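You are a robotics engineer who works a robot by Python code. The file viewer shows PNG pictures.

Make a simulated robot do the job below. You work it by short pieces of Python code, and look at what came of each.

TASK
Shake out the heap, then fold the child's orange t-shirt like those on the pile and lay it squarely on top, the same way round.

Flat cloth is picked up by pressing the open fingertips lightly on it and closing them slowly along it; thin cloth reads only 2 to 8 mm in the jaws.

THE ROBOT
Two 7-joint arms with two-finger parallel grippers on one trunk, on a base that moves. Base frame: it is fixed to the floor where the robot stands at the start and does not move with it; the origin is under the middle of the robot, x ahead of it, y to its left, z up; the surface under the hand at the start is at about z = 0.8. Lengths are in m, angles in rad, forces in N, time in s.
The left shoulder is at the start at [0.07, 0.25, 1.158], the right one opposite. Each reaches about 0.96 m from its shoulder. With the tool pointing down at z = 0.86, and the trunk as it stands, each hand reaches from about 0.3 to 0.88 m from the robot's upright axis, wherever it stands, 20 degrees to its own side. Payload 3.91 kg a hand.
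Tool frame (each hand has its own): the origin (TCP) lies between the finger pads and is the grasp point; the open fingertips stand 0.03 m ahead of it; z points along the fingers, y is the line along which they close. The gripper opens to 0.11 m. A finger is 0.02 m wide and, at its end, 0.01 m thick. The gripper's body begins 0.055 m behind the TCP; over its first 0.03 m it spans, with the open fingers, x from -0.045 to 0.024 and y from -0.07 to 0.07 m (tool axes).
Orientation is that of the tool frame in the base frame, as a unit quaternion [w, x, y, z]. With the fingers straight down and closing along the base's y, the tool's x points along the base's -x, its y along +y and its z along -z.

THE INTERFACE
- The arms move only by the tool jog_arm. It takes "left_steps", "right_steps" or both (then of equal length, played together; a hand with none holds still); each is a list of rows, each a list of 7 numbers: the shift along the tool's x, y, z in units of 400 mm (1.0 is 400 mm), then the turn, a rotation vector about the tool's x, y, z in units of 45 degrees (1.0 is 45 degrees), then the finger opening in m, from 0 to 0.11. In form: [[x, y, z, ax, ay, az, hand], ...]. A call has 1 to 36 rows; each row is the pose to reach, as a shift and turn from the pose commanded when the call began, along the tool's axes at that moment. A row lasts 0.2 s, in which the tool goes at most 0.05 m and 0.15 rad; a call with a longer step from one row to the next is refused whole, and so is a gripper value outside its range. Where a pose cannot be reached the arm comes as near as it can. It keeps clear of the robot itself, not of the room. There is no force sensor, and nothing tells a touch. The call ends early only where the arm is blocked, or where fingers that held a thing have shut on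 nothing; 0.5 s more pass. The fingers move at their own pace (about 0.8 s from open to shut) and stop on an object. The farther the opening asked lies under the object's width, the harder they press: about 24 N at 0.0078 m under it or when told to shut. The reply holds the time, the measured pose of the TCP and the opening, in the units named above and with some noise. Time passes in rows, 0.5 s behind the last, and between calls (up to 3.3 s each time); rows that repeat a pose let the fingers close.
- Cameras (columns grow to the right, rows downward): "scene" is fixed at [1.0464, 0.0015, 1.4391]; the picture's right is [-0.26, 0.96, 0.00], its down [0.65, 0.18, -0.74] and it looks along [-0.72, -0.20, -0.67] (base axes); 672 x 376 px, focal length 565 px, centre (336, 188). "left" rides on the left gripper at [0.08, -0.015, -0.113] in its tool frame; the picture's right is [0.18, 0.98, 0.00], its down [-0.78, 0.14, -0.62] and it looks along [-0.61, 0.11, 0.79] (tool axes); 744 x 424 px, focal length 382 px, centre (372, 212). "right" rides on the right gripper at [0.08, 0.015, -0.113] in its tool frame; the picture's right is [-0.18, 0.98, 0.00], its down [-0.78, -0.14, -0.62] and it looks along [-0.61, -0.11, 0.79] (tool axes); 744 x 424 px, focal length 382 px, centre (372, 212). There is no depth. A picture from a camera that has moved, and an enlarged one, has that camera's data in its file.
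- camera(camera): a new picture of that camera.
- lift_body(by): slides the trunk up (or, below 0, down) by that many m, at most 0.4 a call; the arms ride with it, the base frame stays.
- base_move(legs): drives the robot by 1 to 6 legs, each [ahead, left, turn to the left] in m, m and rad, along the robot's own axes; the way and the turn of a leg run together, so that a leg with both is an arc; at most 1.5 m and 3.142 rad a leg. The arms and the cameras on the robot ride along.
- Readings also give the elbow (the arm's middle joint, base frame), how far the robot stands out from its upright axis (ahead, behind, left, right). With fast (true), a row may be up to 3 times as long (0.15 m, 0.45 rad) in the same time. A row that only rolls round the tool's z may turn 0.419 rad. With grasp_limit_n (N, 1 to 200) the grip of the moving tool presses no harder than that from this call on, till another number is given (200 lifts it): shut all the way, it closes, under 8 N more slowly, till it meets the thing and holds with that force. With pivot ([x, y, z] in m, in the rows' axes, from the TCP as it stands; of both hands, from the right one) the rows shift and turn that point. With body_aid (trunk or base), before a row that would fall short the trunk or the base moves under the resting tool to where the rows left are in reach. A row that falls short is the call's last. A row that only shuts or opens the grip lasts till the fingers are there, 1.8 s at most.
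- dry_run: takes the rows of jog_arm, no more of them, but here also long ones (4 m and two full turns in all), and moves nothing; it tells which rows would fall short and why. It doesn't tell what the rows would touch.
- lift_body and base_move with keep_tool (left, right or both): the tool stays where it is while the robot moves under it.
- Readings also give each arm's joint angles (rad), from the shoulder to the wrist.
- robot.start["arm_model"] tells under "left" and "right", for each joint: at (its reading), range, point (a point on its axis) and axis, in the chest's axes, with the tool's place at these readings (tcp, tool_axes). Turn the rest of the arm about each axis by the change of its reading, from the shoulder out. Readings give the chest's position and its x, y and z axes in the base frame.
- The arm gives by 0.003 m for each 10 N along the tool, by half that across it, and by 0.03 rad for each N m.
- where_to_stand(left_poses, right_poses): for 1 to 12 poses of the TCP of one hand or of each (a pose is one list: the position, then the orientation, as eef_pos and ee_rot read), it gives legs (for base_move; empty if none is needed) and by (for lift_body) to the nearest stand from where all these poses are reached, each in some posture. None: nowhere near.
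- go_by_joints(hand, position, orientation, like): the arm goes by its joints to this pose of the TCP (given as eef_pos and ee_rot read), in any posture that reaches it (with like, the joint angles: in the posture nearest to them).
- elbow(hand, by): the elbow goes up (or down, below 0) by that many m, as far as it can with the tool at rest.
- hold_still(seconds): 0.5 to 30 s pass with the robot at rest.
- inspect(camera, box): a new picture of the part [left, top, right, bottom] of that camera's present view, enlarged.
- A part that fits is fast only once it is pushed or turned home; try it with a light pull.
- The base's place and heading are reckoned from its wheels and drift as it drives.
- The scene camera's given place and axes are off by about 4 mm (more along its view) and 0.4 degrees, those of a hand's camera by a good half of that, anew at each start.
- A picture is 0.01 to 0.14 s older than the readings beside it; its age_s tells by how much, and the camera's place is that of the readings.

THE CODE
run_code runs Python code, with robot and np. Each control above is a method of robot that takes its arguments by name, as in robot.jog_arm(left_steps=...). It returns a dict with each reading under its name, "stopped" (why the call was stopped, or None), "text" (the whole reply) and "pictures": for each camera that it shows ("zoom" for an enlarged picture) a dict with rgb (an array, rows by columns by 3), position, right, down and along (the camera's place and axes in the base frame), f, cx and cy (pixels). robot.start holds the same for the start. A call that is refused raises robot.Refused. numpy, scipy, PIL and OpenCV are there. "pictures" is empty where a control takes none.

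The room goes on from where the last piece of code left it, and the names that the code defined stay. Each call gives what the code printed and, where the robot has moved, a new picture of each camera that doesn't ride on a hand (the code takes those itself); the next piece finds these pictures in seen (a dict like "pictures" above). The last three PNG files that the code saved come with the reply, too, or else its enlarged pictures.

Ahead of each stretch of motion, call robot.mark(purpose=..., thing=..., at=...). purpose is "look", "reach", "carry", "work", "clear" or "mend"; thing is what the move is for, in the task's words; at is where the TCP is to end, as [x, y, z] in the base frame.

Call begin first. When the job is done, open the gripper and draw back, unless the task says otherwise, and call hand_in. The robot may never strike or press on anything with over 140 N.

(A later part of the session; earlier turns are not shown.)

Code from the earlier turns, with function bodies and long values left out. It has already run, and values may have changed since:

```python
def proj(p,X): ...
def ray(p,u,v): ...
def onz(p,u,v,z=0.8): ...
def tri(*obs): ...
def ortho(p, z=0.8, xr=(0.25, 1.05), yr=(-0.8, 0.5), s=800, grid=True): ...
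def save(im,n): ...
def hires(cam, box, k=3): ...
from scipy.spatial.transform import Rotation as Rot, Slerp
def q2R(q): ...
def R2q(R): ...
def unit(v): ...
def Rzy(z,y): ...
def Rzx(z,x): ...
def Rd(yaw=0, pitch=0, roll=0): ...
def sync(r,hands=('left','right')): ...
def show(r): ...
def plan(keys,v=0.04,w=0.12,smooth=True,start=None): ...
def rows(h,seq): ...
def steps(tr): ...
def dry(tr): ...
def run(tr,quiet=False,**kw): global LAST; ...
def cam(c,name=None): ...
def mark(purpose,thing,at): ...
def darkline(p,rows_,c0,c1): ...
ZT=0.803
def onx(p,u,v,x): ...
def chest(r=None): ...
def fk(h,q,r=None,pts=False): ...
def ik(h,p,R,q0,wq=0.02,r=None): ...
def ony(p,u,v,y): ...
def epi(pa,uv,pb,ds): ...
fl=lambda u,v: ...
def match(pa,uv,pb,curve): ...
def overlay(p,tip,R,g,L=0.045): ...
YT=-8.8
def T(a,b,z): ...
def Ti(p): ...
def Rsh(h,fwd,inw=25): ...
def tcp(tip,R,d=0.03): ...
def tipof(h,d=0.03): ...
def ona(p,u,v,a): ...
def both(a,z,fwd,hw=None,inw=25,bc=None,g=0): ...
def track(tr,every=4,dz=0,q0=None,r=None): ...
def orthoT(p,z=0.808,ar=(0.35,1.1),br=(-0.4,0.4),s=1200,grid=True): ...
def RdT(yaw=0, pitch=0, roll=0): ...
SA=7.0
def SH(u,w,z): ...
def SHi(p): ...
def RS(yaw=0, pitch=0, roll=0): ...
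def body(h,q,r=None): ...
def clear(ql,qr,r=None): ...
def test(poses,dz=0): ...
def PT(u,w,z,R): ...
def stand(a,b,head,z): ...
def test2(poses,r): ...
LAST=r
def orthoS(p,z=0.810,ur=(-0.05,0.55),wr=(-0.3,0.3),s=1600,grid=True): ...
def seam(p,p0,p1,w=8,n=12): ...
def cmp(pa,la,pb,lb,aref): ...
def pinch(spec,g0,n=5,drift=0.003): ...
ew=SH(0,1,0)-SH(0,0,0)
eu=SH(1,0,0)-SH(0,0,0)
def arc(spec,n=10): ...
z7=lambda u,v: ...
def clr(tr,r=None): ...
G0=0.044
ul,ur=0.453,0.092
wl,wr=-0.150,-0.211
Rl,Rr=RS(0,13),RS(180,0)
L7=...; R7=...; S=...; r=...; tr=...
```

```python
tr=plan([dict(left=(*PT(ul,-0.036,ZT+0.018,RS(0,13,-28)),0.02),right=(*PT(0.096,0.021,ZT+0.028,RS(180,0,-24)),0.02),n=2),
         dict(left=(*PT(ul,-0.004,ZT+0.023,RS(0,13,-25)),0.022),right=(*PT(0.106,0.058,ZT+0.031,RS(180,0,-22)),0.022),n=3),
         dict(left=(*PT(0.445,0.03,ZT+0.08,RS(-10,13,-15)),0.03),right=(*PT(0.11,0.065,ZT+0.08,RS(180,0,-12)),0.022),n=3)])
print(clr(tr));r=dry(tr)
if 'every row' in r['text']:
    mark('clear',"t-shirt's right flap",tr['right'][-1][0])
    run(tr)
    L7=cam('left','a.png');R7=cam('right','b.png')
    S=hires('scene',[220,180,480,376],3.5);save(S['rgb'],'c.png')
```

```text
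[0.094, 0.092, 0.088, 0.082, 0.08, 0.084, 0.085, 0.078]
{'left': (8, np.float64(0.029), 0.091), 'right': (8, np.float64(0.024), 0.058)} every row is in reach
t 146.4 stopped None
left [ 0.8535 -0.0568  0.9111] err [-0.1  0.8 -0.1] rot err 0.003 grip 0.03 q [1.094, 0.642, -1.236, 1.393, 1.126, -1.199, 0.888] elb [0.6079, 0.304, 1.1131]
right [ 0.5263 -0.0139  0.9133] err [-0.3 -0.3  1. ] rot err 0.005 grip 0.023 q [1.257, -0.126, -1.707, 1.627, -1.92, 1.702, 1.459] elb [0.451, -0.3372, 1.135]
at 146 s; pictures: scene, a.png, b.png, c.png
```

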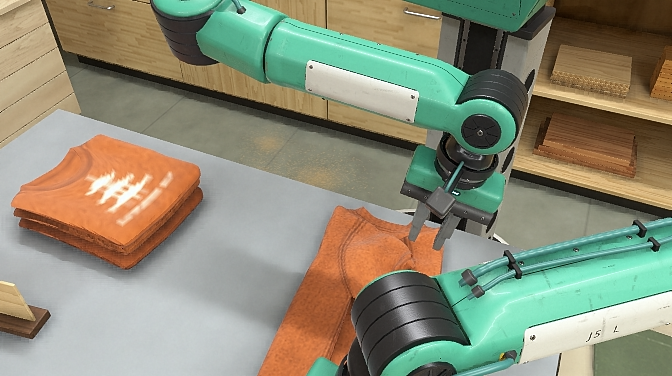

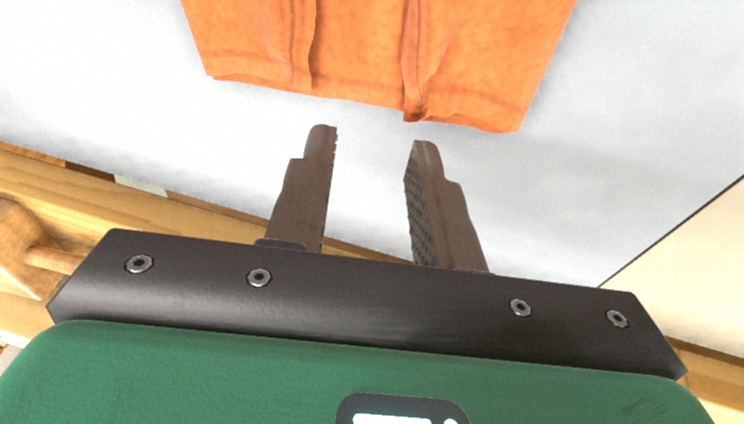

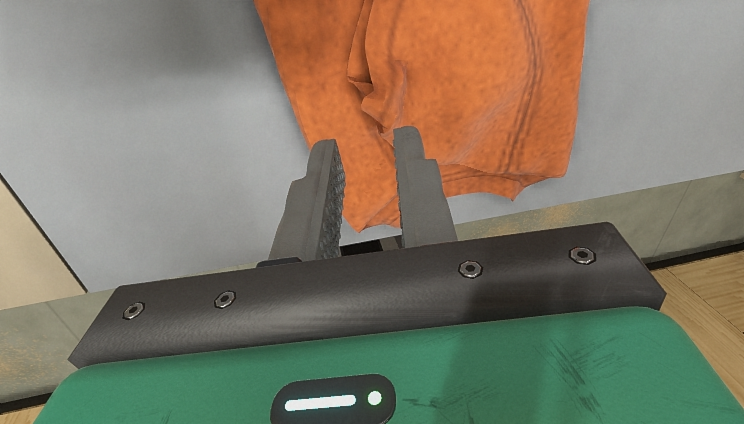

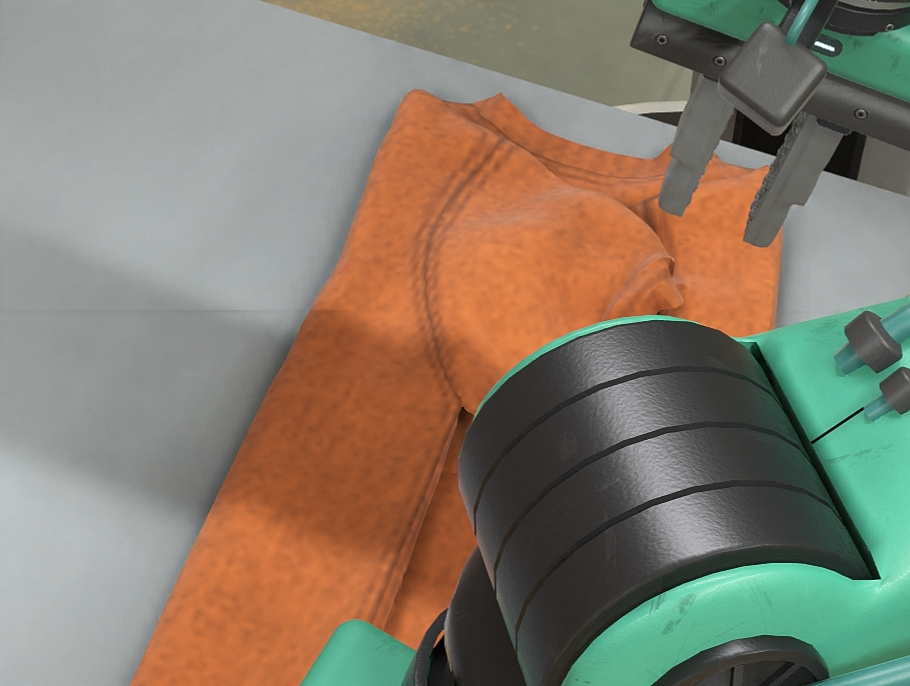

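```python
HL=hires('left',[150,0,620,180],2.5);HR=hires('right',[230,0,620,250],2.5)
save(orthoS(HL,ur=(0.36,0.52),wr=(-0.15,0.15),s=3000),'a.png')
save(orthoS(HR,z=0.811,ur=(-0.04,0.18),wr=(-0.15,0.15),s=3000),'b.png')
def RH(h,fwd,inw=None,ang=None):
    inw={'left':8,'right':14}[h] if inw is None else inw
    ang=YT+SA if ang is None else ang
    return Rot.from_euler('z',ang,degrees=True)*Rot.from_euler('y',-fwd,degrees=True)*Rot.from_euler('x',inw if h=='right' else -inw,degrees=True)*Rd(-90)
def pair(u,z,fwd,wl=0.072,wr=-0.069): return (PT(u,wl,z,RH('left',fwd)),PT(u,wr,z,RH('right',fwd)))
poses=[pair(0.44,0.87,0),pair(0.468,ZT,-5),pair(0.24,1.0,0),pair(0.03,0.83,12),pair(0.015,ZT,12)]
for st in ((0.10,0.0,3,1.16),(0.10,0.0,3,1.11),(0.11,-0.03,5,1.14),(0.11,0.0,2,1.14)):
    print(st);test2(poses,stand(*st))
print(Ti([*LAST['robot x, y, heading'][:2],0]),np.degrees(LAST['robot x, y, heading'][2])-YT,LAST['chest position'])
```

```text
(0.1, 0.0, 3, 1.16)
[ 1.34  0.23 -1.3   0.95  1.36 -1.52 -0.81] 0.0 0.0 | [ 1.36  0.23 -1.34  0.88 -1.63  1.45 -1.03] 0.0 0.0 clear 0.044
[ 1.31  0.03 -1.29  0.49  1.38 -1.48 -1.07] 0.0 0.0 | [ 1.35 -0.06 -1.33  0.23 -1.61  1.45 -1.38] 0.0 0.0 clear 0.044
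[ 1.4   0.48 -1.21  1.79  1.51 -1.75 -0.22] 0.0 0.0 | [ 1.42  0.6  -1.24  1.79 -1.53  1.62 -0.46] 0.0 0.0 clear 0.044
[ 1.02  0.5  -1.51  2.41  0.85 -1.72  0.29] 0.0 0.0 | [ 1.02  0.8  -1.48  2.46 -2.23  1.42 -0.05] 0.004 0.01 clear 0.042
[ 0.97  0.5  -1.57  2.4   0.76 -1.69  0.3 ] 0.0 0.0 | [ 0.99  0.81 -1.57  2.46 -2.33  1.37 -0.01] 0.004 0.01 clear 0.042
(0.1, 0.0, 3, 1.11)
[ 1.4   0.23 -1.27  0.97  1.38 -1.59 -0.79] 0.0 0.0 | [ 1.42  0.24 -1.31  0.91 -1.62  1.52 -1.  ] 0.0 0.0 clear 0.044
[ 1.36  0.07 -1.28  0.58  1.39 -1.55 -1.01] 0.0 0.0 | [ 1.39  0.02 -1.32  0.41 -1.61  1.52 -1.27] 0.0 0.0 clear 0.044
[ 1.48  0.46 -1.18  1.76  1.59 -1.8  -0.21] 0.0 0.0 | [ 1.5   0.58 -1.21  1.76 -1.46  1.68 -0.44] 0.0 0.0 clear 0.044
[ 1.13  0.47 -1.44  2.45  1.01 -1.77  0.35] 0.0 0.0 | [ 1.24  0.78 -1.5   2.46 -2.    1.41 -0.01] 0.014 0.06 clear 0.039
[ 1.08  0.47 -1.51  2.46  0.91 -1.75  0.37] 0.0 0.0 | [ 1.32  0.78 -1.71  2.46 -2.08  1.29  0.06] 0.017 0.07 clear 0.038
(0.11, -0.03, 5, 1.14)
[ 1.36  0.25 -1.29  1.    1.38 -1.56 -0.82] 0.0 0.0 | [ 1.38  0.26 -1.33  0.97 -1.63  1.47 -0.94] 0.0 0.0 clear 0.044
[ 1.33  0.08 -1.3   0.58  1.39 -1.51 -1.05] 0.0 0.0 | [ 1.34  0.07 -1.33  0.52 -1.61  1.47 -1.18] 0.0 0.0 clear 0.044
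[ 1.43  0.5  -1.19  1.81  1.56 -1.77 -0.25] 0.0 0.0 | [ 1.45  0.58 -1.23  1.81 -1.51  1.63 -0.38] 0.0 0.0 clear 0.044
[ 1.06  0.54 -1.48  2.46  0.92 -1.72  0.26] 0.002 0.01 | [ 1.14  0.71 -1.54  2.46 -2.16  1.45  0.1 ] 0.011 0.04 clear 0.036
[ 1.01  0.54 -1.55  2.46  0.82 -1.7   0.28] 0.002 0.01 | [ 1.18  0.71 -1.7   2.46 -2.25  1.36  0.16] 0.012 0.04 clear 0.035
(0.11, 0.0, 2, 1.14)
[ 1.35  0.28 -1.29  1.05  1.38 -1.55 -0.76] 0.0 0.0 | [ 1.38  0.23 -1.33  0.93 -1.63  1.48 -1.  ] 0.0 0.0 clear 0.044
[ 1.31  0.13 -1.3   0.68  1.39 -1.51 -0.97] 0.0 0.0 | [ 1.35  0.01 -1.33  0.43 -1.61  1.48 -1.27] 0.0 0.0 clear 0.044
[ 1.44  0.51 -1.2   1.83  1.56 -1.76 -0.18] 0.0 0.0 | [ 1.45  0.58 -1.23  1.8  -1.5   1.64 -0.44] 0.0 0.0 clear 0.044
[ 1.07  0.49 -1.5   2.46  0.9  -1.75  0.35] 0.0 0.0 | [ 1.14  0.77 -1.53  2.46 -2.13  1.41 -0.01] 0.011 0.04 clear 0.04
[ 1.02  0.49 -1.57  2.46  0.8  -1.73  0.37] 0.0 0.0 | [ 1.19  0.77 -1.7   2.46 -2.22  1.32  0.06] 0.013 0.05 clear 0.039
[0.0978 0.0007 0.    ] -11.597297506657306 [0.103, -0.0123, 1.2587]
at 146 s; pictures: a.png, b.png
```

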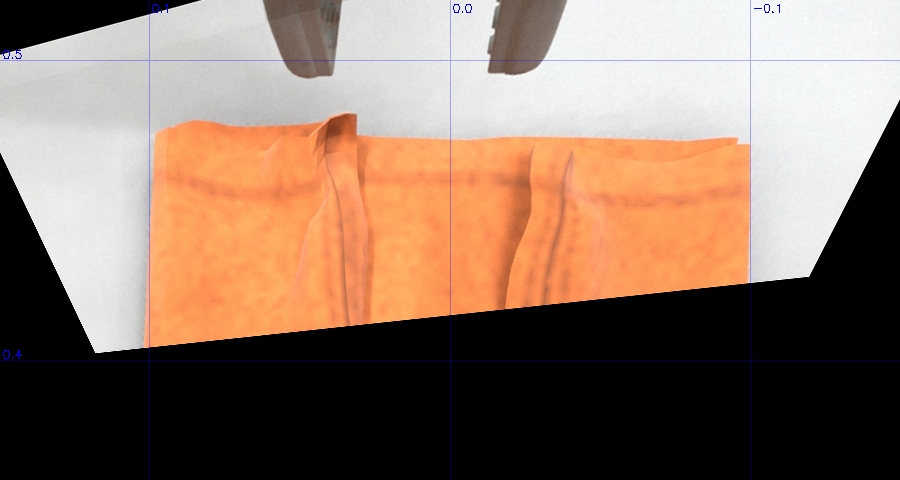

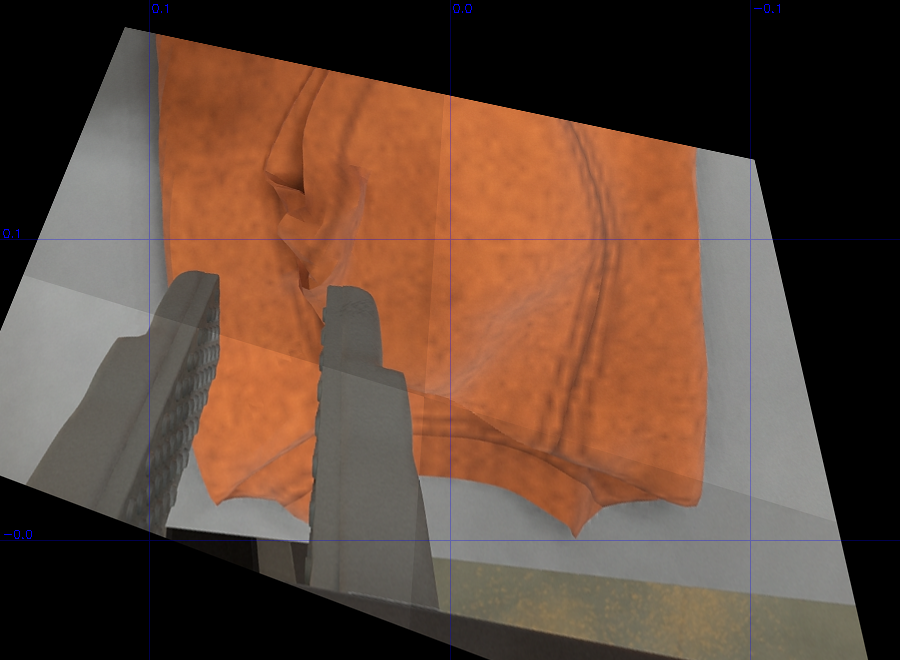

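```python
def RH(h,fwd,inw=None,ang=None):
    inw={'left':13,'right':15}[h] if inw is None else inw
    ang=YT+SA if ang is None else ang
    return Rot.from_euler('z',ang,degrees=True)*Rot.from_euler('y',-fwd,degrees=True)*Rot.from_euler('x',inw if h=='right' else -inw,degrees=True)*Rd(-90)
poses=[pair(0.468,ZT,-5),pair(0.24,1.0,0),pair(0.035,0.83,8),pair(0.015,ZT,10,0.064,-0.066)]
for st in ((0.105,0.0,4,1.18),(0.105,0.01,4,1.19),(0.105,0.02,3,1.18),(0.10,0.0,5,1.17)):
    print(st);test2(poses,stand(*st))
```

```text
(0.105, 0.0, 4, 1.18)
[ 1.26  0.03 -1.2   0.5   1.36 -1.44 -1.11] 0.0 0.0 | [ 1.3   0.03 -1.33  0.37 -1.6   1.42 -1.32] 0.0 0.0 clear 0.06
[ 1.28  0.48 -1.12  1.82  1.45 -1.71 -0.25] 0.0 0.0 | [ 1.38  0.64 -1.25  1.83 -1.55  1.58 -0.45] 0.0 0.0 clear 0.06
[ 0.88  0.55 -1.41  2.37  0.83 -1.62  0.14] 0.0 0.0 | [ 0.95  0.83 -1.45  2.43 -2.21  1.38 -0.08] 0.0 0.0 clear 0.06
[ 0.83  0.53 -1.49  2.38  0.68 -1.61  0.17] 0.0 0.0 | [ 0.87  0.83 -1.51  2.46 -2.38  1.37 -0.05] 0.0 0.0 clear 0.049
(0.105, 0.01, 4, 1.19)
[ 1.25 -0.   -1.2   0.45  1.35 -1.42 -1.12] 0.0 0.0 | [ 1.29  0.04 -1.33  0.37 -1.6   1.41 -1.34] 0.0 0.0 clear 0.06
[ 1.26  0.46 -1.12  1.82  1.42 -1.71 -0.24] 0.0 0.0 | [ 1.36  0.66 -1.25  1.84 -1.56  1.57 -0.47] 0.0 0.0 clear 0.06
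[ 0.86  0.53 -1.42  2.35  0.8  -1.62  0.14] 0.0 0.0 | [ 0.92  0.87 -1.45  2.43 -2.23  1.35 -0.11] 0.0 0.0 clear 0.06
[ 0.81  0.5  -1.5   2.35  0.66 -1.61  0.17] 0.0 0.0 | [ 0.84  0.87 -1.51  2.45 -2.4   1.33 -0.08] 0.0 0.0 clear 0.049
(0.105, 0.02, 3, 1.18)
[ 1.25  0.04 -1.21  0.52  1.36 -1.43 -1.07] 0.0 0.0 | [ 1.31  0.03 -1.33  0.36 -1.6   1.43 -1.35] 0.0 0.0 clear 0.06
[ 1.29  0.46 -1.13  1.82  1.44 -1.71 -0.22] 0.0 0.0 | [ 1.38  0.66 -1.24  1.83 -1.54  1.58 -0.49] 0.0 0.0 clear 0.06
[ 0.9   0.51 -1.43  2.36  0.82 -1.63  0.19] 0.0 0.0 | [ 0.95  0.88 -1.44  2.44 -2.19  1.36 -0.14] 0.0 0.0 clear 0.06
[ 0.84  0.48 -1.51  2.36  0.68 -1.63  0.22] 0.0 0.0 | [ 0.87  0.88 -1.49  2.46 -2.36  1.33 -0.1 ] 0.0 0.0 clear 0.049
(0.1, 0.0, 5, 1.17)
[ 1.29 -0.04 -1.18  0.38  1.34 -1.44 -1.16] 0.0 0.0 | [ 1.31  0.06 -1.33  0.4  -1.6   1.43 -1.3 ] 0.0 0.0 clear 0.06
[ 1.29  0.44 -1.1   1.79  1.45 -1.74 -0.27] 0.0 0.0 | [ 1.4   0.66 -1.24  1.83 -1.53  1.59 -0.45] 0.0 0.0 clear 0.06
[ 0.89  0.53 -1.38  2.36  0.86 -1.64  0.12] 0.0 0.0 | [ 0.97  0.86 -1.43  2.45 -2.18  1.39 -0.08] 0.0 0.0 clear 0.06
[ 0.84  0.51 -1.46  2.37  0.72 -1.63  0.15] 0.0 0.0 | [ 0.91  0.85 -1.51  2.46 -2.34  1.36 -0.04] 0.002 0.01 clear 0.049
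at 146 s; pictures: none, as the robot has not moved
```

```python
mark('reach',"t-shirt's hem, for the half fold",SH(0.468,0.072,0.835))
r=robot.base_move(legs=[[0.005,0.0,float(np.radians(15.6))]],keep_tool='both');LAST=r;print(r['stopped'],r['robot x, y, heading'])
r=robot.lift_body(by=-0.085,keep_tool='both');LAST=r;sync(r);show(r)
def pk(u,z,fwd,g,wl=0.072,wr=-0.069,**k):
    a,b=pair(u,z,fwd,wl,wr);return dict(left=(*a,g),right=(*b,g),**k)
G0=0.044
tr=plan([dict(left=(*PT(0.45,0.10,0.90,RS(-50,8,-14)),0.04),right=(*PT(0.24,-0.05,0.91,RS(-135,0,5)),0.04)),
         pk(0.46,0.875,-3,G0)])
print(clr(tr));r=dry(tr)
if 'every row' in r['text']:
    run(tr)
    L7=cam('left','a.png');R7=cam('right','b.png')
```

```text
None [0.1031, -0.0132, -0.092]
t 151.3 stopped None
left [ 0.8528 -0.0619  0.9127] err [0. 0. 0.] rot err 0.000 grip 0.03 q [1.267, 0.25, -1.246, 1.169, 1.178, -1.33, 0.768] elb [0.5761, 0.2749, 1.0649]
right [ 0.5254 -0.0166  0.913 ] err [0. 0. 0.] rot err 0.000 grip 0.023 q [1.351, 0.157, -1.566, 1.904, -1.765, 1.826, 1.688] elb [0.5319, -0.3468, 1.0892]
[0.073, 0.081, 0.097, 0.105, 0.097, 0.091, 0.085, 0.08, 0.076, 0.073, 0.072, 0.073, 0.071, 0.06]
{'left': (14, np.float64(0.018), 0.102), 'right': (14, np.float64(0.039), 0.12)} every row is in reach
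t 155.2 stopped None
left [ 0.8785 -0.0163  0.9032] err [ 0.3  0.8 -1. ] rot err 0.002 grip 0.045 q [1.342, 0.18, -1.278, 0.813, 1.445, -1.491, -0.915] elb [0.5851, 0.2471, 1.09]
right [ 0.8744 -0.171   0.9039] err [ 1.1  1.6 -0. ] rot err 0.004 grip 0.043 q [1.4, 0.188, -1.41, 0.73, -1.52, 1.452, -1.115] elb [0.5339, -0.36, 1.1111]
at 155 s; pictures: scene, a.png, b.png
```

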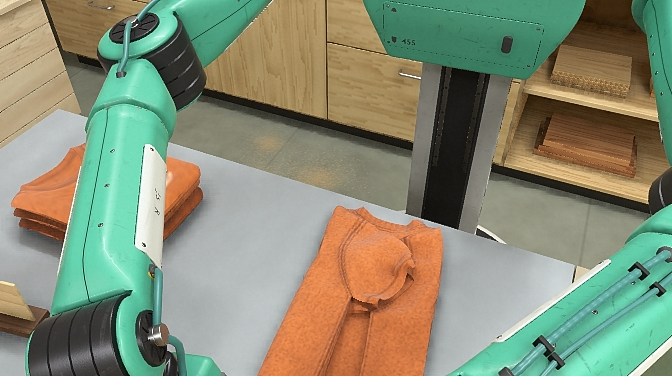

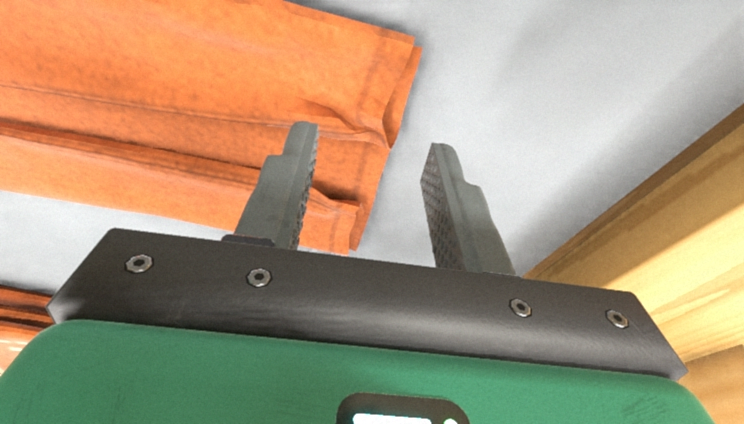

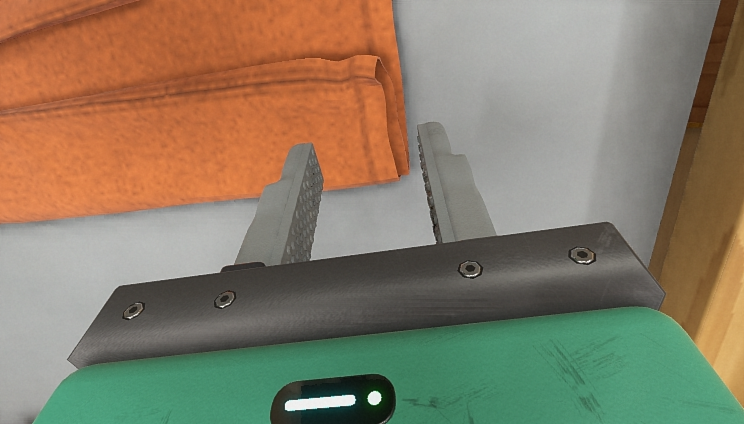

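```python
for z in (0.806,0.812):
    print('L',[SHi(onz(L7,*uv,z))[:2] for uv in [(423,47),(414,37),(405,110),(378,190),(356,250),(290,2)]])
    print('R',[SHi(onz(R7,*uv,z))[:2] for uv in [(409,174),(399,180),(400,80),(391,3),(380,58),(150,208),(3,222)]])
S=hires('scene',[240,180,480,376],4);save(S['rgb'],'a.png')
save(orthoS(S,z=0.812,ur=(-0.04,0.36),wr=(-0.16,0.16),s=2400),'b.png')
```

```text
L [array([0.4782, 0.0904]), array([0.4724, 0.0944]), array([0.4784, 0.0515]), array([ 0.4759, -0.0203]), array([ 0.4715, -0.1029]), array([0.4103, 0.0978])]
R [array([ 0.4723, -0.099 ]), array([ 0.4656, -0.102 ]), array([ 0.4748, -0.0437]), array([ 0.4757, -0.0052]), array([ 0.4656, -0.0305]), array([ 0.2934, -0.0979]), array([ 0.1747, -0.0931])]
L [array([0.4774, 0.0933]), array([0.4718, 0.0972]), array([0.4776, 0.0556]), array([ 0.4752, -0.0139]), array([ 0.4709, -0.0939]), array([0.4116, 0.1005])]
R [array([ 0.4726, -0.0971]), array([ 0.4661, -0.1   ]), array([ 0.475 , -0.0433]), array([ 0.4759, -0.0058]), array([ 0.4661, -0.0304]), array([ 0.2985, -0.096 ]), array([ 0.1829, -0.0914])]
at 155 s; pictures: a.png, b.png
```

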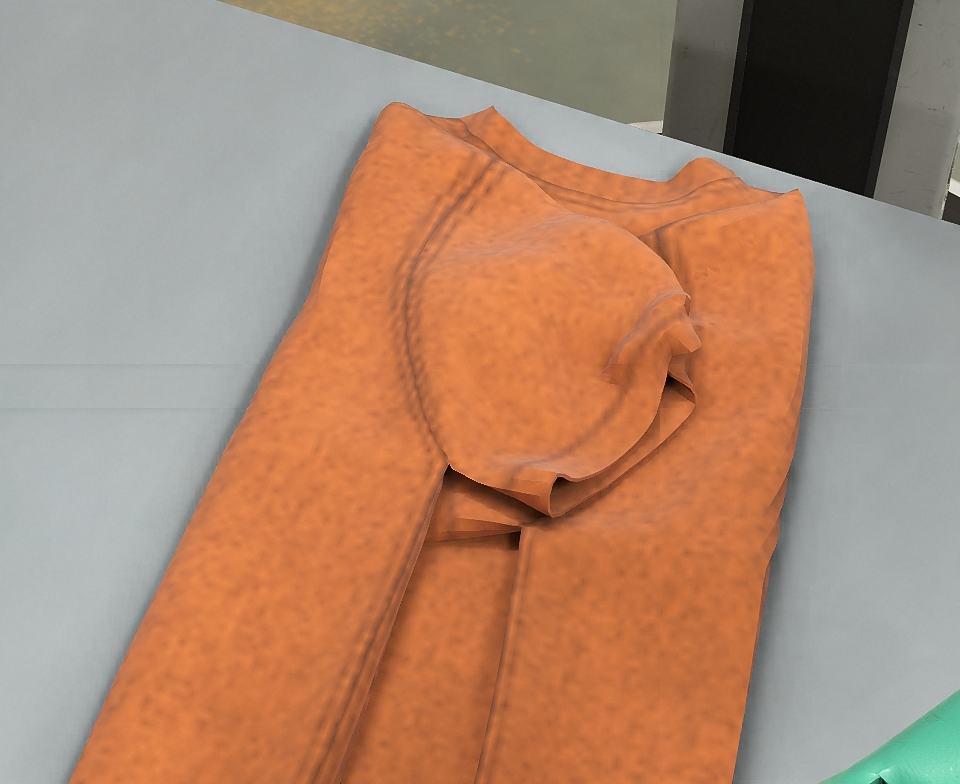

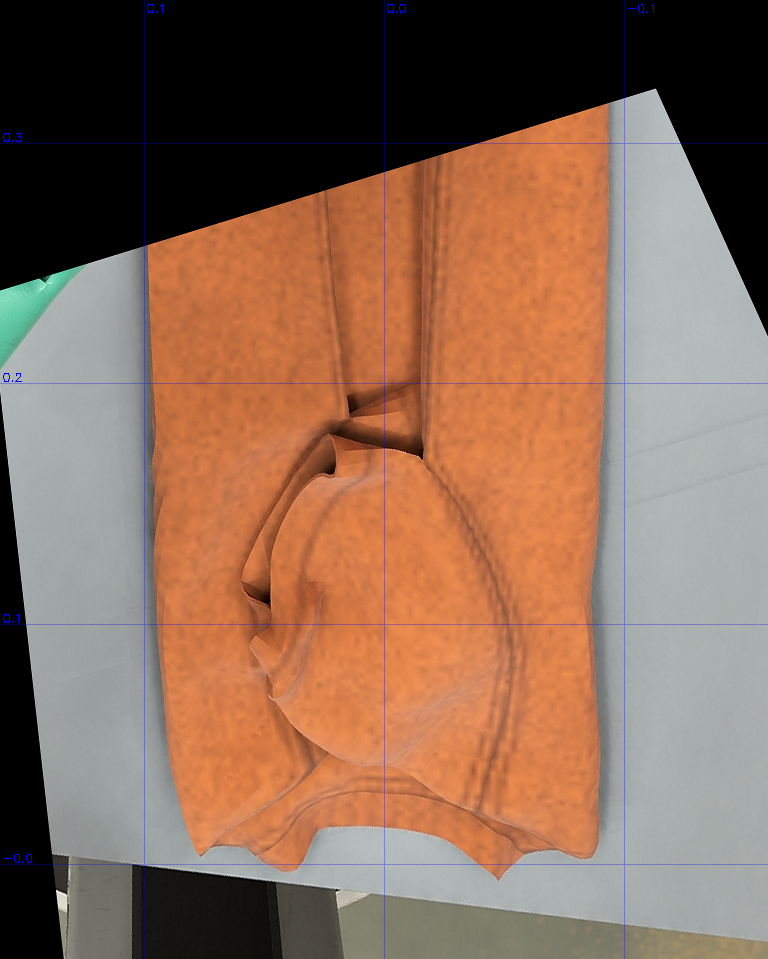

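```python
Rl,Rr=RH('left',-5),RH('right',-5)
cl,cr=SH(0.451+G0/2,0.070,0.8045),SH(0.446+G0/2,-0.072,0.8045)
up=np.array([0,0,0.03])
tr=plan([dict(left=(tcp(cl+up,Rl),Rl,G0),right=(tcp(cr+up,Rr),Rr,G0),n=2),dict(left=(tcp(cl,Rl),Rl,G0),right=(tcp(cr,Rr),Rr,G0),n=3)])
r=dry(tr)
if 'every row' in r['text']:
    run(tr)
    L7=cam('left','a.png');R7=cam('right','b.png')
```

```text
{'left': (5, np.float64(0.025), 0.017), 'right': (5, np.float64(0.024), 0.017)} every row is in reach
t 156.7 stopped None
left [ 0.8937 -0.0189  0.8364] err [1.5 0.7 2.8] rot err 0.006 grip 0.0445 q [1.295, 0.038, -1.267, 0.492, 1.424, -1.426, -1.098] elb [0.579, 0.1912, 1.072]
right [ 0.8836 -0.1742  0.8345] err [1.4 1.7 1.1] rot err 0.003 grip 0.0425 q [1.335, 0.045, -1.419, 0.408, -1.515, 1.415, -1.302] elb [0.5381, -0.3019, 1.0839]
at 157 s; pictures: scene, a.png, b.png
```

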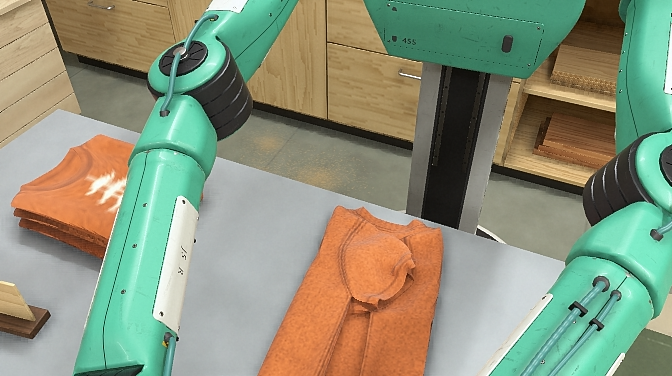

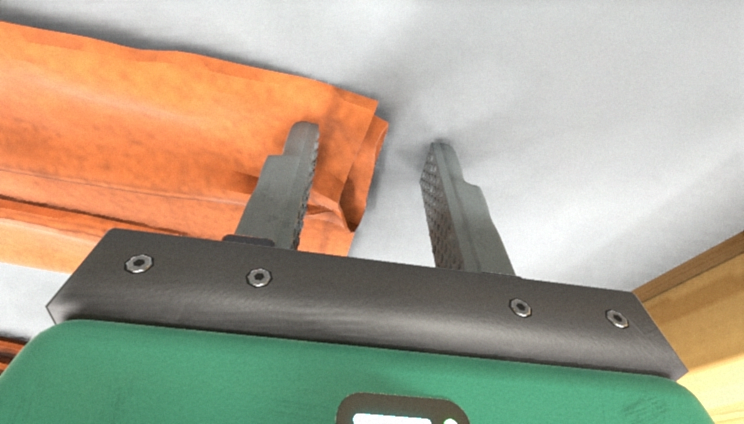

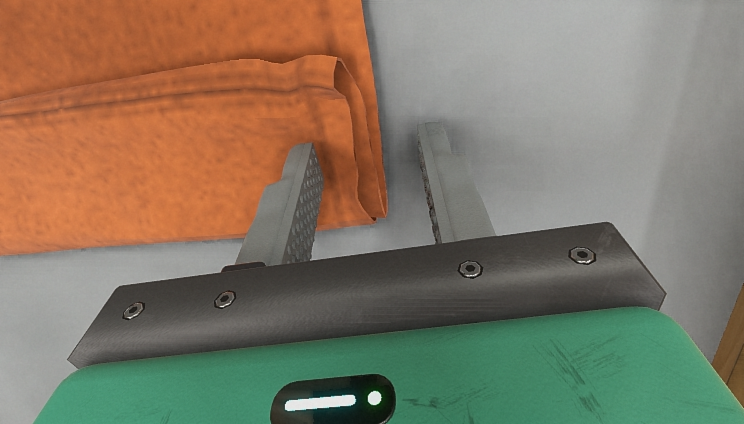

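```python
tr=pinch({'left':(cl+[0,0,0.0003],Rl,eu),'right':(cr-[0,0,0.0015],Rr,eu)},G0,drift=0.002)
run(tr)
pl0,pr0=SHi(tipof('left')),SHi(tipof('right'));print(pl0,pr0)
# half fold path
N=20
pl1=np.array([0.036,0.069,0.826]);pr1=np.array([0.040,-0.070,0.826])
half={'left':[],'right':[]}
for i in range(1,N+1):
    f=i/N;th=np.pi*f;c=(1-np.cos(th))/2
    for h,a,b in (('left',pl0,pl1),('right',pr0,pr1)):
        c2=0.75*c+0.25*f
        p=a+(b-a)*[c2,f,f];p[2]+=0.165*np.sin(th)**0.9
        R=RH(h,-5+15*f);half[h].append((tcp(SH(*p),R),R,0))
dry(half)
mark('work',"fold the t-shirt in half, hem to shoulders",half['left'][-1][0])
if min(LAST['left_grip_width'],LAST['right_grip_width'])>0.002:
    run({h:s[:3] for h,s in half.items()})
L7=cam('left','a.png');R7=cam('right','b.png')
```

```text
t 158.4 stopped None
left [ 0.8755 -0.0183  0.8371] err [1.3 0.7 3.2] rot err 0.006 grip 0.0035 q [1.276, 0.124, -1.3, 0.679, 1.45, -1.428, -0.998] elb [0.579, 0.2251, 1.0629]
right [ 0.8656 -0.173   0.8346] err [1.4 2.3 2.7] rot err 0.008 grip 0.0035 q [1.316, 0.154, -1.426, 0.637, -1.525, 1.396, -1.183] elb [0.5301, -0.345, 1.0768]
[0.455  0.07   0.8048] [ 0.45  -0.072  0.803]
{'left': (20, np.float64(0.033), 0.013), 'right': (20, np.float64(0.033), 0.013)} every row is in reach
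t 160.0 stopped None
left [ 0.8399 -0.0176  0.9179] err [-0.3  0.5 -0.3] rot err 0.003 grip 0.0035 q [1.333, 0.278, -1.293, 1.061, 1.454, -1.506, -0.763] elb [0.581, 0.2859, 1.0881]
right [ 0.831  -0.1729  0.9162] err [ 0.   1.1 -0.3] rot err 0.005 grip 0.0032 q [1.391, 0.333, -1.414, 1.035, -1.525, 1.447, -0.949] elb [0.5159, -0.415, 1.1082]
at 160 s; pictures: scene, a.png, b.png
```

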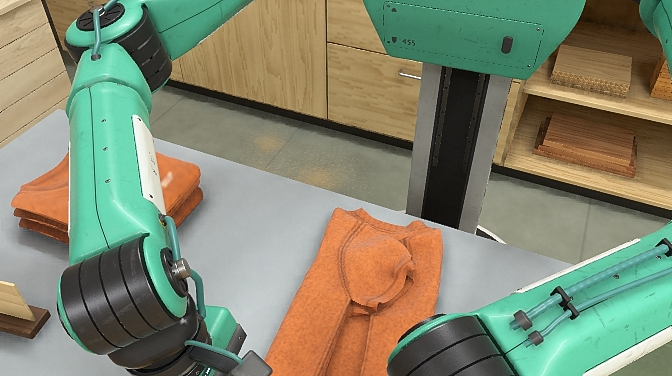

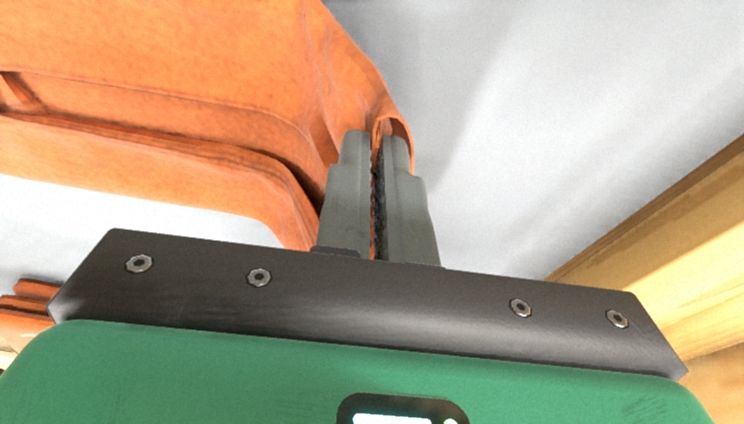

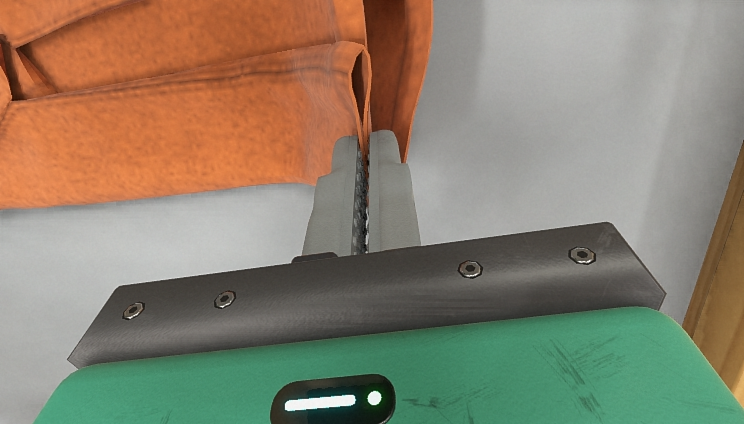

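```python
run({h:s[3:-1] for h,s in half.items()})
L7=cam('left','a.png');R7=cam('right','b.png')
S=hires('scene',[240,150,490,376],4);save(S['rgb'],'c.png')
print(SHi(tipof('left')),SHi(tipof('right')))
```

```text
t 163.7 stopped None
left [ 0.4539 -0.007   0.8838] err [-1.4 -0.2 -1.1] rot err 0.002 grip 0.0035 q [1.103, 0.543, -1.517, 2.405, 0.937, -1.56, 0.267] elb [0.5262, 0.3891, 1.016]
right [ 0.4546 -0.1587  0.8835] err [ 0.3  1.8 -1. ] rot err 0.003 grip 0.0032 q [1.197, 0.84, -1.585, 2.456, -2.115, 1.312, -0.016] elb [0.385, -0.5761, 1.0709]
[0.0432 0.0691 0.856 ] [ 0.047  -0.0701  0.8559]
at 164 s; pictures: scene, a.png, b.png, c.png
```

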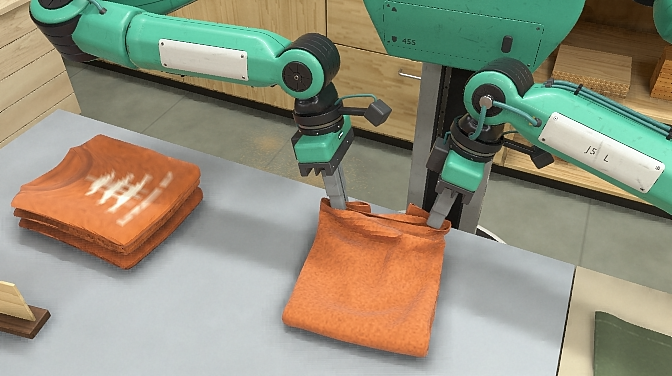

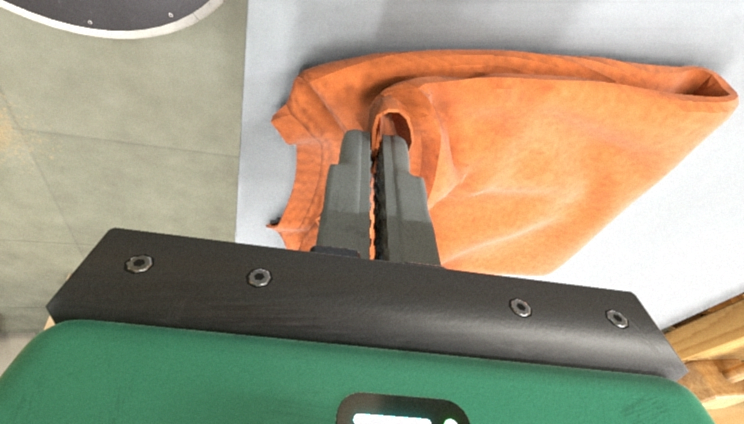

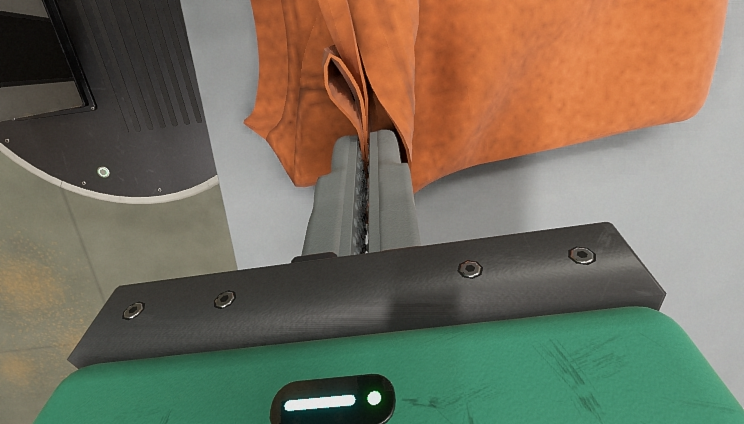

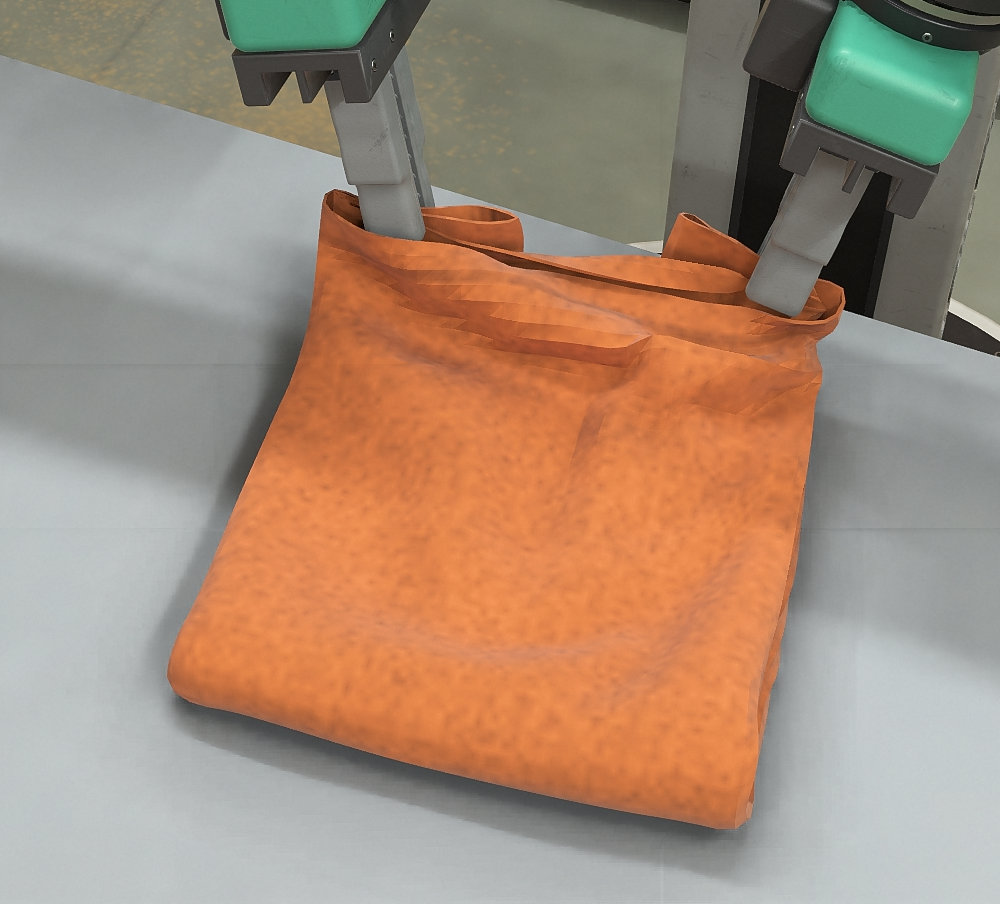

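```python
print(tri((S,745,824),(L7,737,100)),SHi(tri((S,745,824),(L7,737,100))[0]))
print(SHi(tri((S,172,690),(R7,700,114))[0]))
for z in (0.812,0.818):
    print('L',[SHi(onz(L7,*uv,z))[:2] for uv in [(738,100),(640,190),(550,272),(300,75),(272,122),(266,226)]])
    print('R',[SHi(onz(R7,*uv,z))[:2] for uv in [(700,114),(728,10),(244,121),(297,186)]])
    print('S',[SHi(onz(S,*uv,z))[:2] for uv in [(180,698),(450,768),(735,828)]])
```

```text
(array([0.6565, 0.007 , 0.8277]), [array([-4.7, -3. ]), array([ 2.9, -2.7])]) [0.2392 0.096  0.8277]
[ 0.2374 -0.0917  0.8143]
L [array([0.2646, 0.0851]), array([0.2637, 0.0055]), array([ 0.2614, -0.1174]), array([0.013 , 0.0771]), array([-0.0004,  0.0487]), array([-0.007 , -0.0421])]
R [array([ 0.24  , -0.0937]), array([ 0.2471, -0.0411]), array([-0.0103, -0.0491]), array([ 0.007 , -0.0878])]
S [array([ 0.2383, -0.0875]), array([0.2375, 0.004 ]), array([0.232 , 0.0946])]
L [array([0.2552, 0.0886]), array([0.2542, 0.012 ]), array([ 0.252 , -0.1063]), array([0.0129, 0.0809]), array([-0.    ,  0.0536]), array([-0.0064, -0.0338])]
R [array([ 0.234 , -0.0918]), array([ 0.2408, -0.0407]), array([-0.0089, -0.0485]), array([ 0.0079, -0.0861])]
S [array([ 0.242 , -0.0857]), array([0.2413, 0.005 ]), array([0.2358, 0.0947])]
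at 164 s; pictures: none, as the robot has not moved
```

```python
r=robot.lift_body(by=0.11,keep_tool='both');LAST=r;sync(r);show(r)
def pk2(ul,ur,z,fwd,g,wl=0.069,wr=-0.070,**k):
    return dict(left=(*PT(ul,wl,z,RH('left',fwd)),g),right=(*PT(ur,wr,z,RH('right',fwd)),g),**k)
tr=plan([pk2(0.034,0.037,0.822,20,0,n=3)])
r=dry(tr)
tr2=plan([pk2(0.034,0.037,0.822,20,0,n=3),pk2(0.029,0.032,0.824,20,0.018,n=2),pk2(0.004,0.006,0.828,18,0.018,n=3),pk2(0.008,0.008,0.868,14,0.03,n=3)])
r=dry(tr2)
if 'every row' in r['text']:
    run(tr,quiet=True)
    mark('clear',"t-shirt's hem",tr2['left'][-1][0])
    run({h:s[3:] for h,s in tr2.items()})
    L7=cam('left','a.png');R7=cam('right','b.png')
    S=hires('scene',[240,150,490,376],4);save(S['rgb'],'c.png')
```

```text
t 166.2 stopped None
left [ 0.4542 -0.0063  0.884 ] err [0. 0. 0.] rot err 0.000 grip 0.0035 q [0.955, 0.569, -1.674, 2.258, 0.688, -1.386, 0.202] elb [0.4939, 0.4019, 1.079]
right [ 0.454  -0.1595  0.8833] err [0. 0. 0.] rot err 0.000 grip 0.0032 q [1.019, 0.82, -1.719, 2.302, -2.375, 1.159, -0.054] elb [0.3661, -0.569, 1.129]
{'left': (3, np.float64(0.012), 0.062), 'right': (3, np.float64(0.012), 0.063)} every row is in reach
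{'left': (11, np.float64(0.019), 0.062), 'right': (11, np.float64(0.019), 0.063)} every row is in reach
t 170.7 stopped None
left [ 0.4189 -0.0063  0.8958] err [ 1.2 -0.6 -0.6] rot err 0.003 grip 0.0305 q [0.901, 0.536, -1.71, 2.354, 0.524, -1.504, 0.29] elb [0.4861, 0.391, 1.0618]
right [ 0.413  -0.1592  0.8968] err [ 0.  -0.1  0.7] rot err 0.006 grip 0.0305 q [0.948, 0.843, -1.745, 2.435, -2.592, 1.248, 0.047] elb [0.348, -0.574, 1.117]
at 171 s; pictures: scene, a.png, b.png, c.png
```

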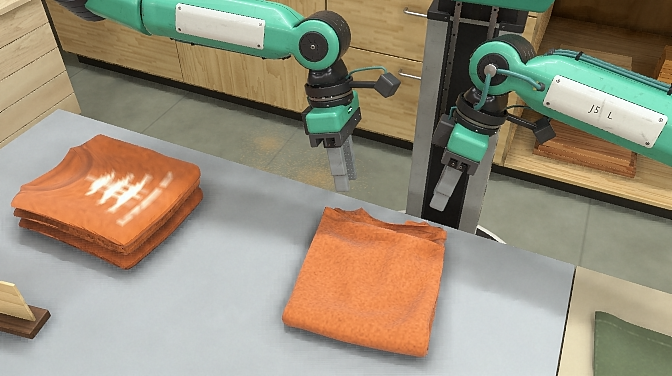

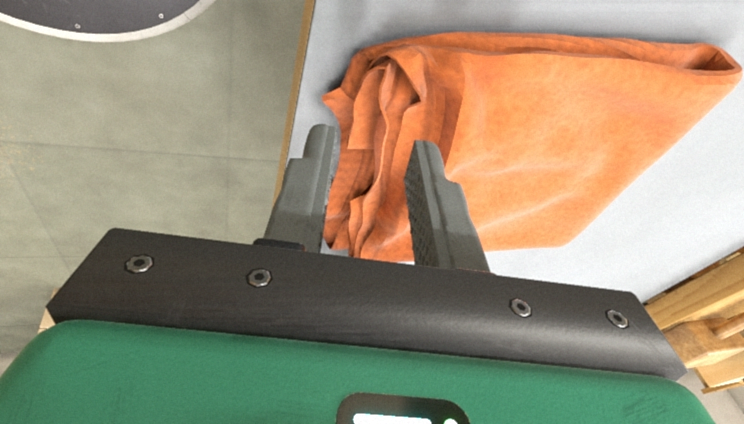

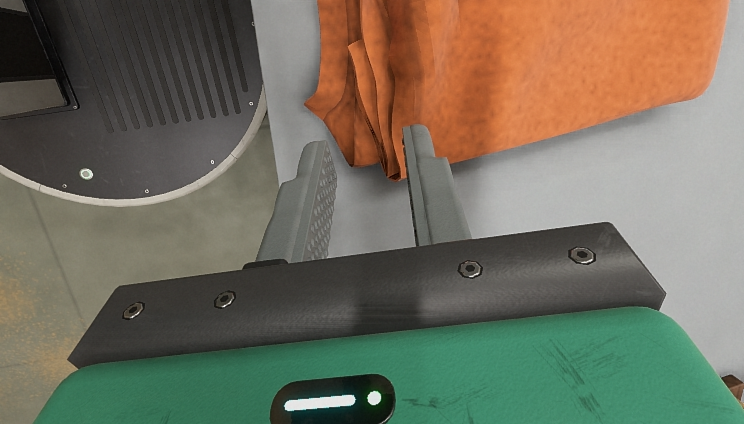

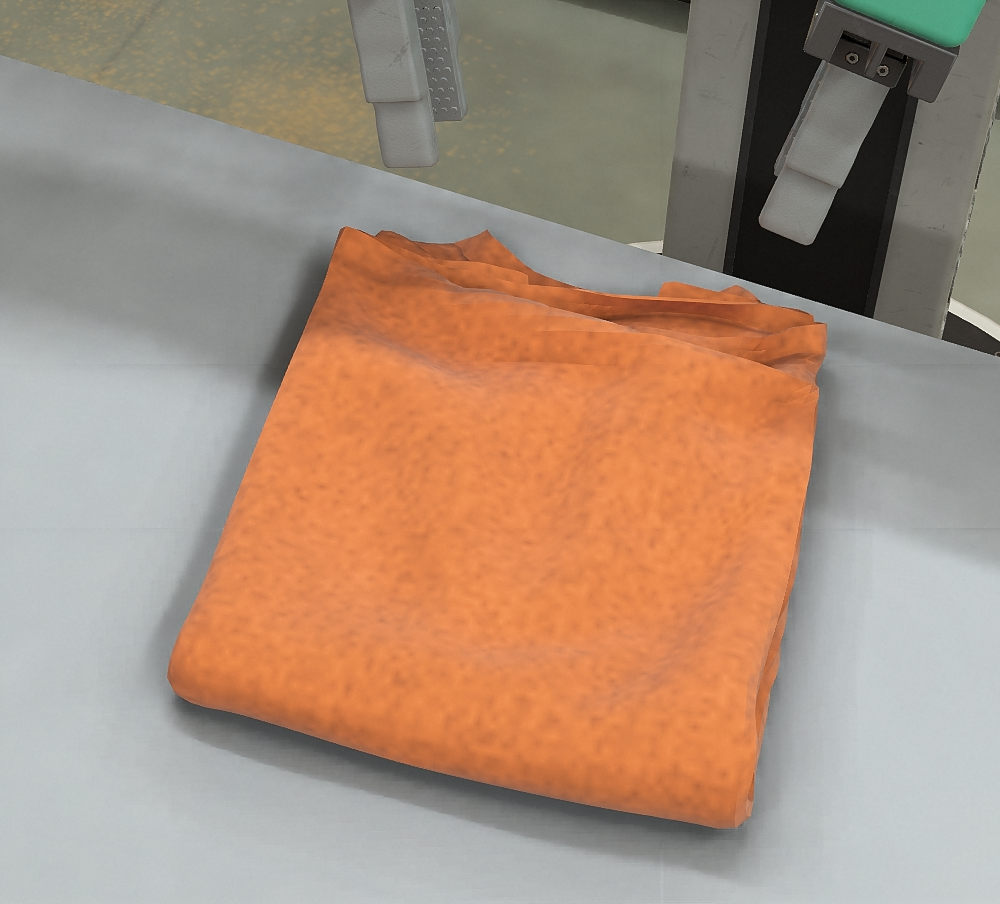

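```python
HL=hires('left',[290,10,530,265],4);save(HL['rgb'],'a.png')
HR=hires('right',[270,0,510,215],4);save(HR['rgb'],'b.png')
for z in (0.808,0.82,0.83):
    print(z,'L',[np.round(SHi(onz(L7,*uv,z))[:2],3).tolist() for uv in [(356,53),(323,98),(385,57),(410,50),(422,100),(380,90)]])
    print(z,'R',[np.round(SHi(onz(R7,*uv,z))[:2],3).tolist() for uv in [(352,166),(304,103),(388,178),(394,135),(372,130)]])
print(Ti(onz(L7,283,180,ZT)),Ti(onz(L7,313,5,ZT)),Ti(onz(R7,276,180,ZT)))
print(SHi(onz(L7,305,70,ZT)),SHi(onz(R7,276,180,ZT)))
```

```text
0.808 L [[0.012, 0.081], [-0.003, 0.054], [0.027, 0.08], [0.039, 0.084], [0.054, 0.055], [0.028, 0.06]]
0.808 R [[0.005, -0.089], [-0.014, -0.049], [0.025, -0.101], [0.033, -0.077], [0.021, -0.071]]
0.82 L [[0.009, 0.088], [-0.005, 0.063], [0.023, 0.086], [0.034, 0.091], [0.048, 0.063], [0.024, 0.068]]
0.82 R [[0.004, -0.086], [-0.014, -0.048], [0.023, -0.097], [0.03, -0.074], [0.019, -0.069]]
0.83 L [[0.006, 0.093], [-0.006, 0.07], [0.019, 0.092], [0.03, 0.096], [0.043, 0.07], [0.02, 0.075]]
0.83 R [[0.003, -0.083], [-0.014, -0.047], [0.021, -0.094], [0.028, -0.072], [0.017, -0.067]]
[ 0.4002 -0.0349  0.803 ] [0.4001 0.0807 0.803 ] [ 0.3934 -0.11    0.803 ]
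[-0.0122  0.0672  0.803 ] [-0.0397 -0.0888  0.803 ]
at 171 s; pictures: a.png, b.png
```

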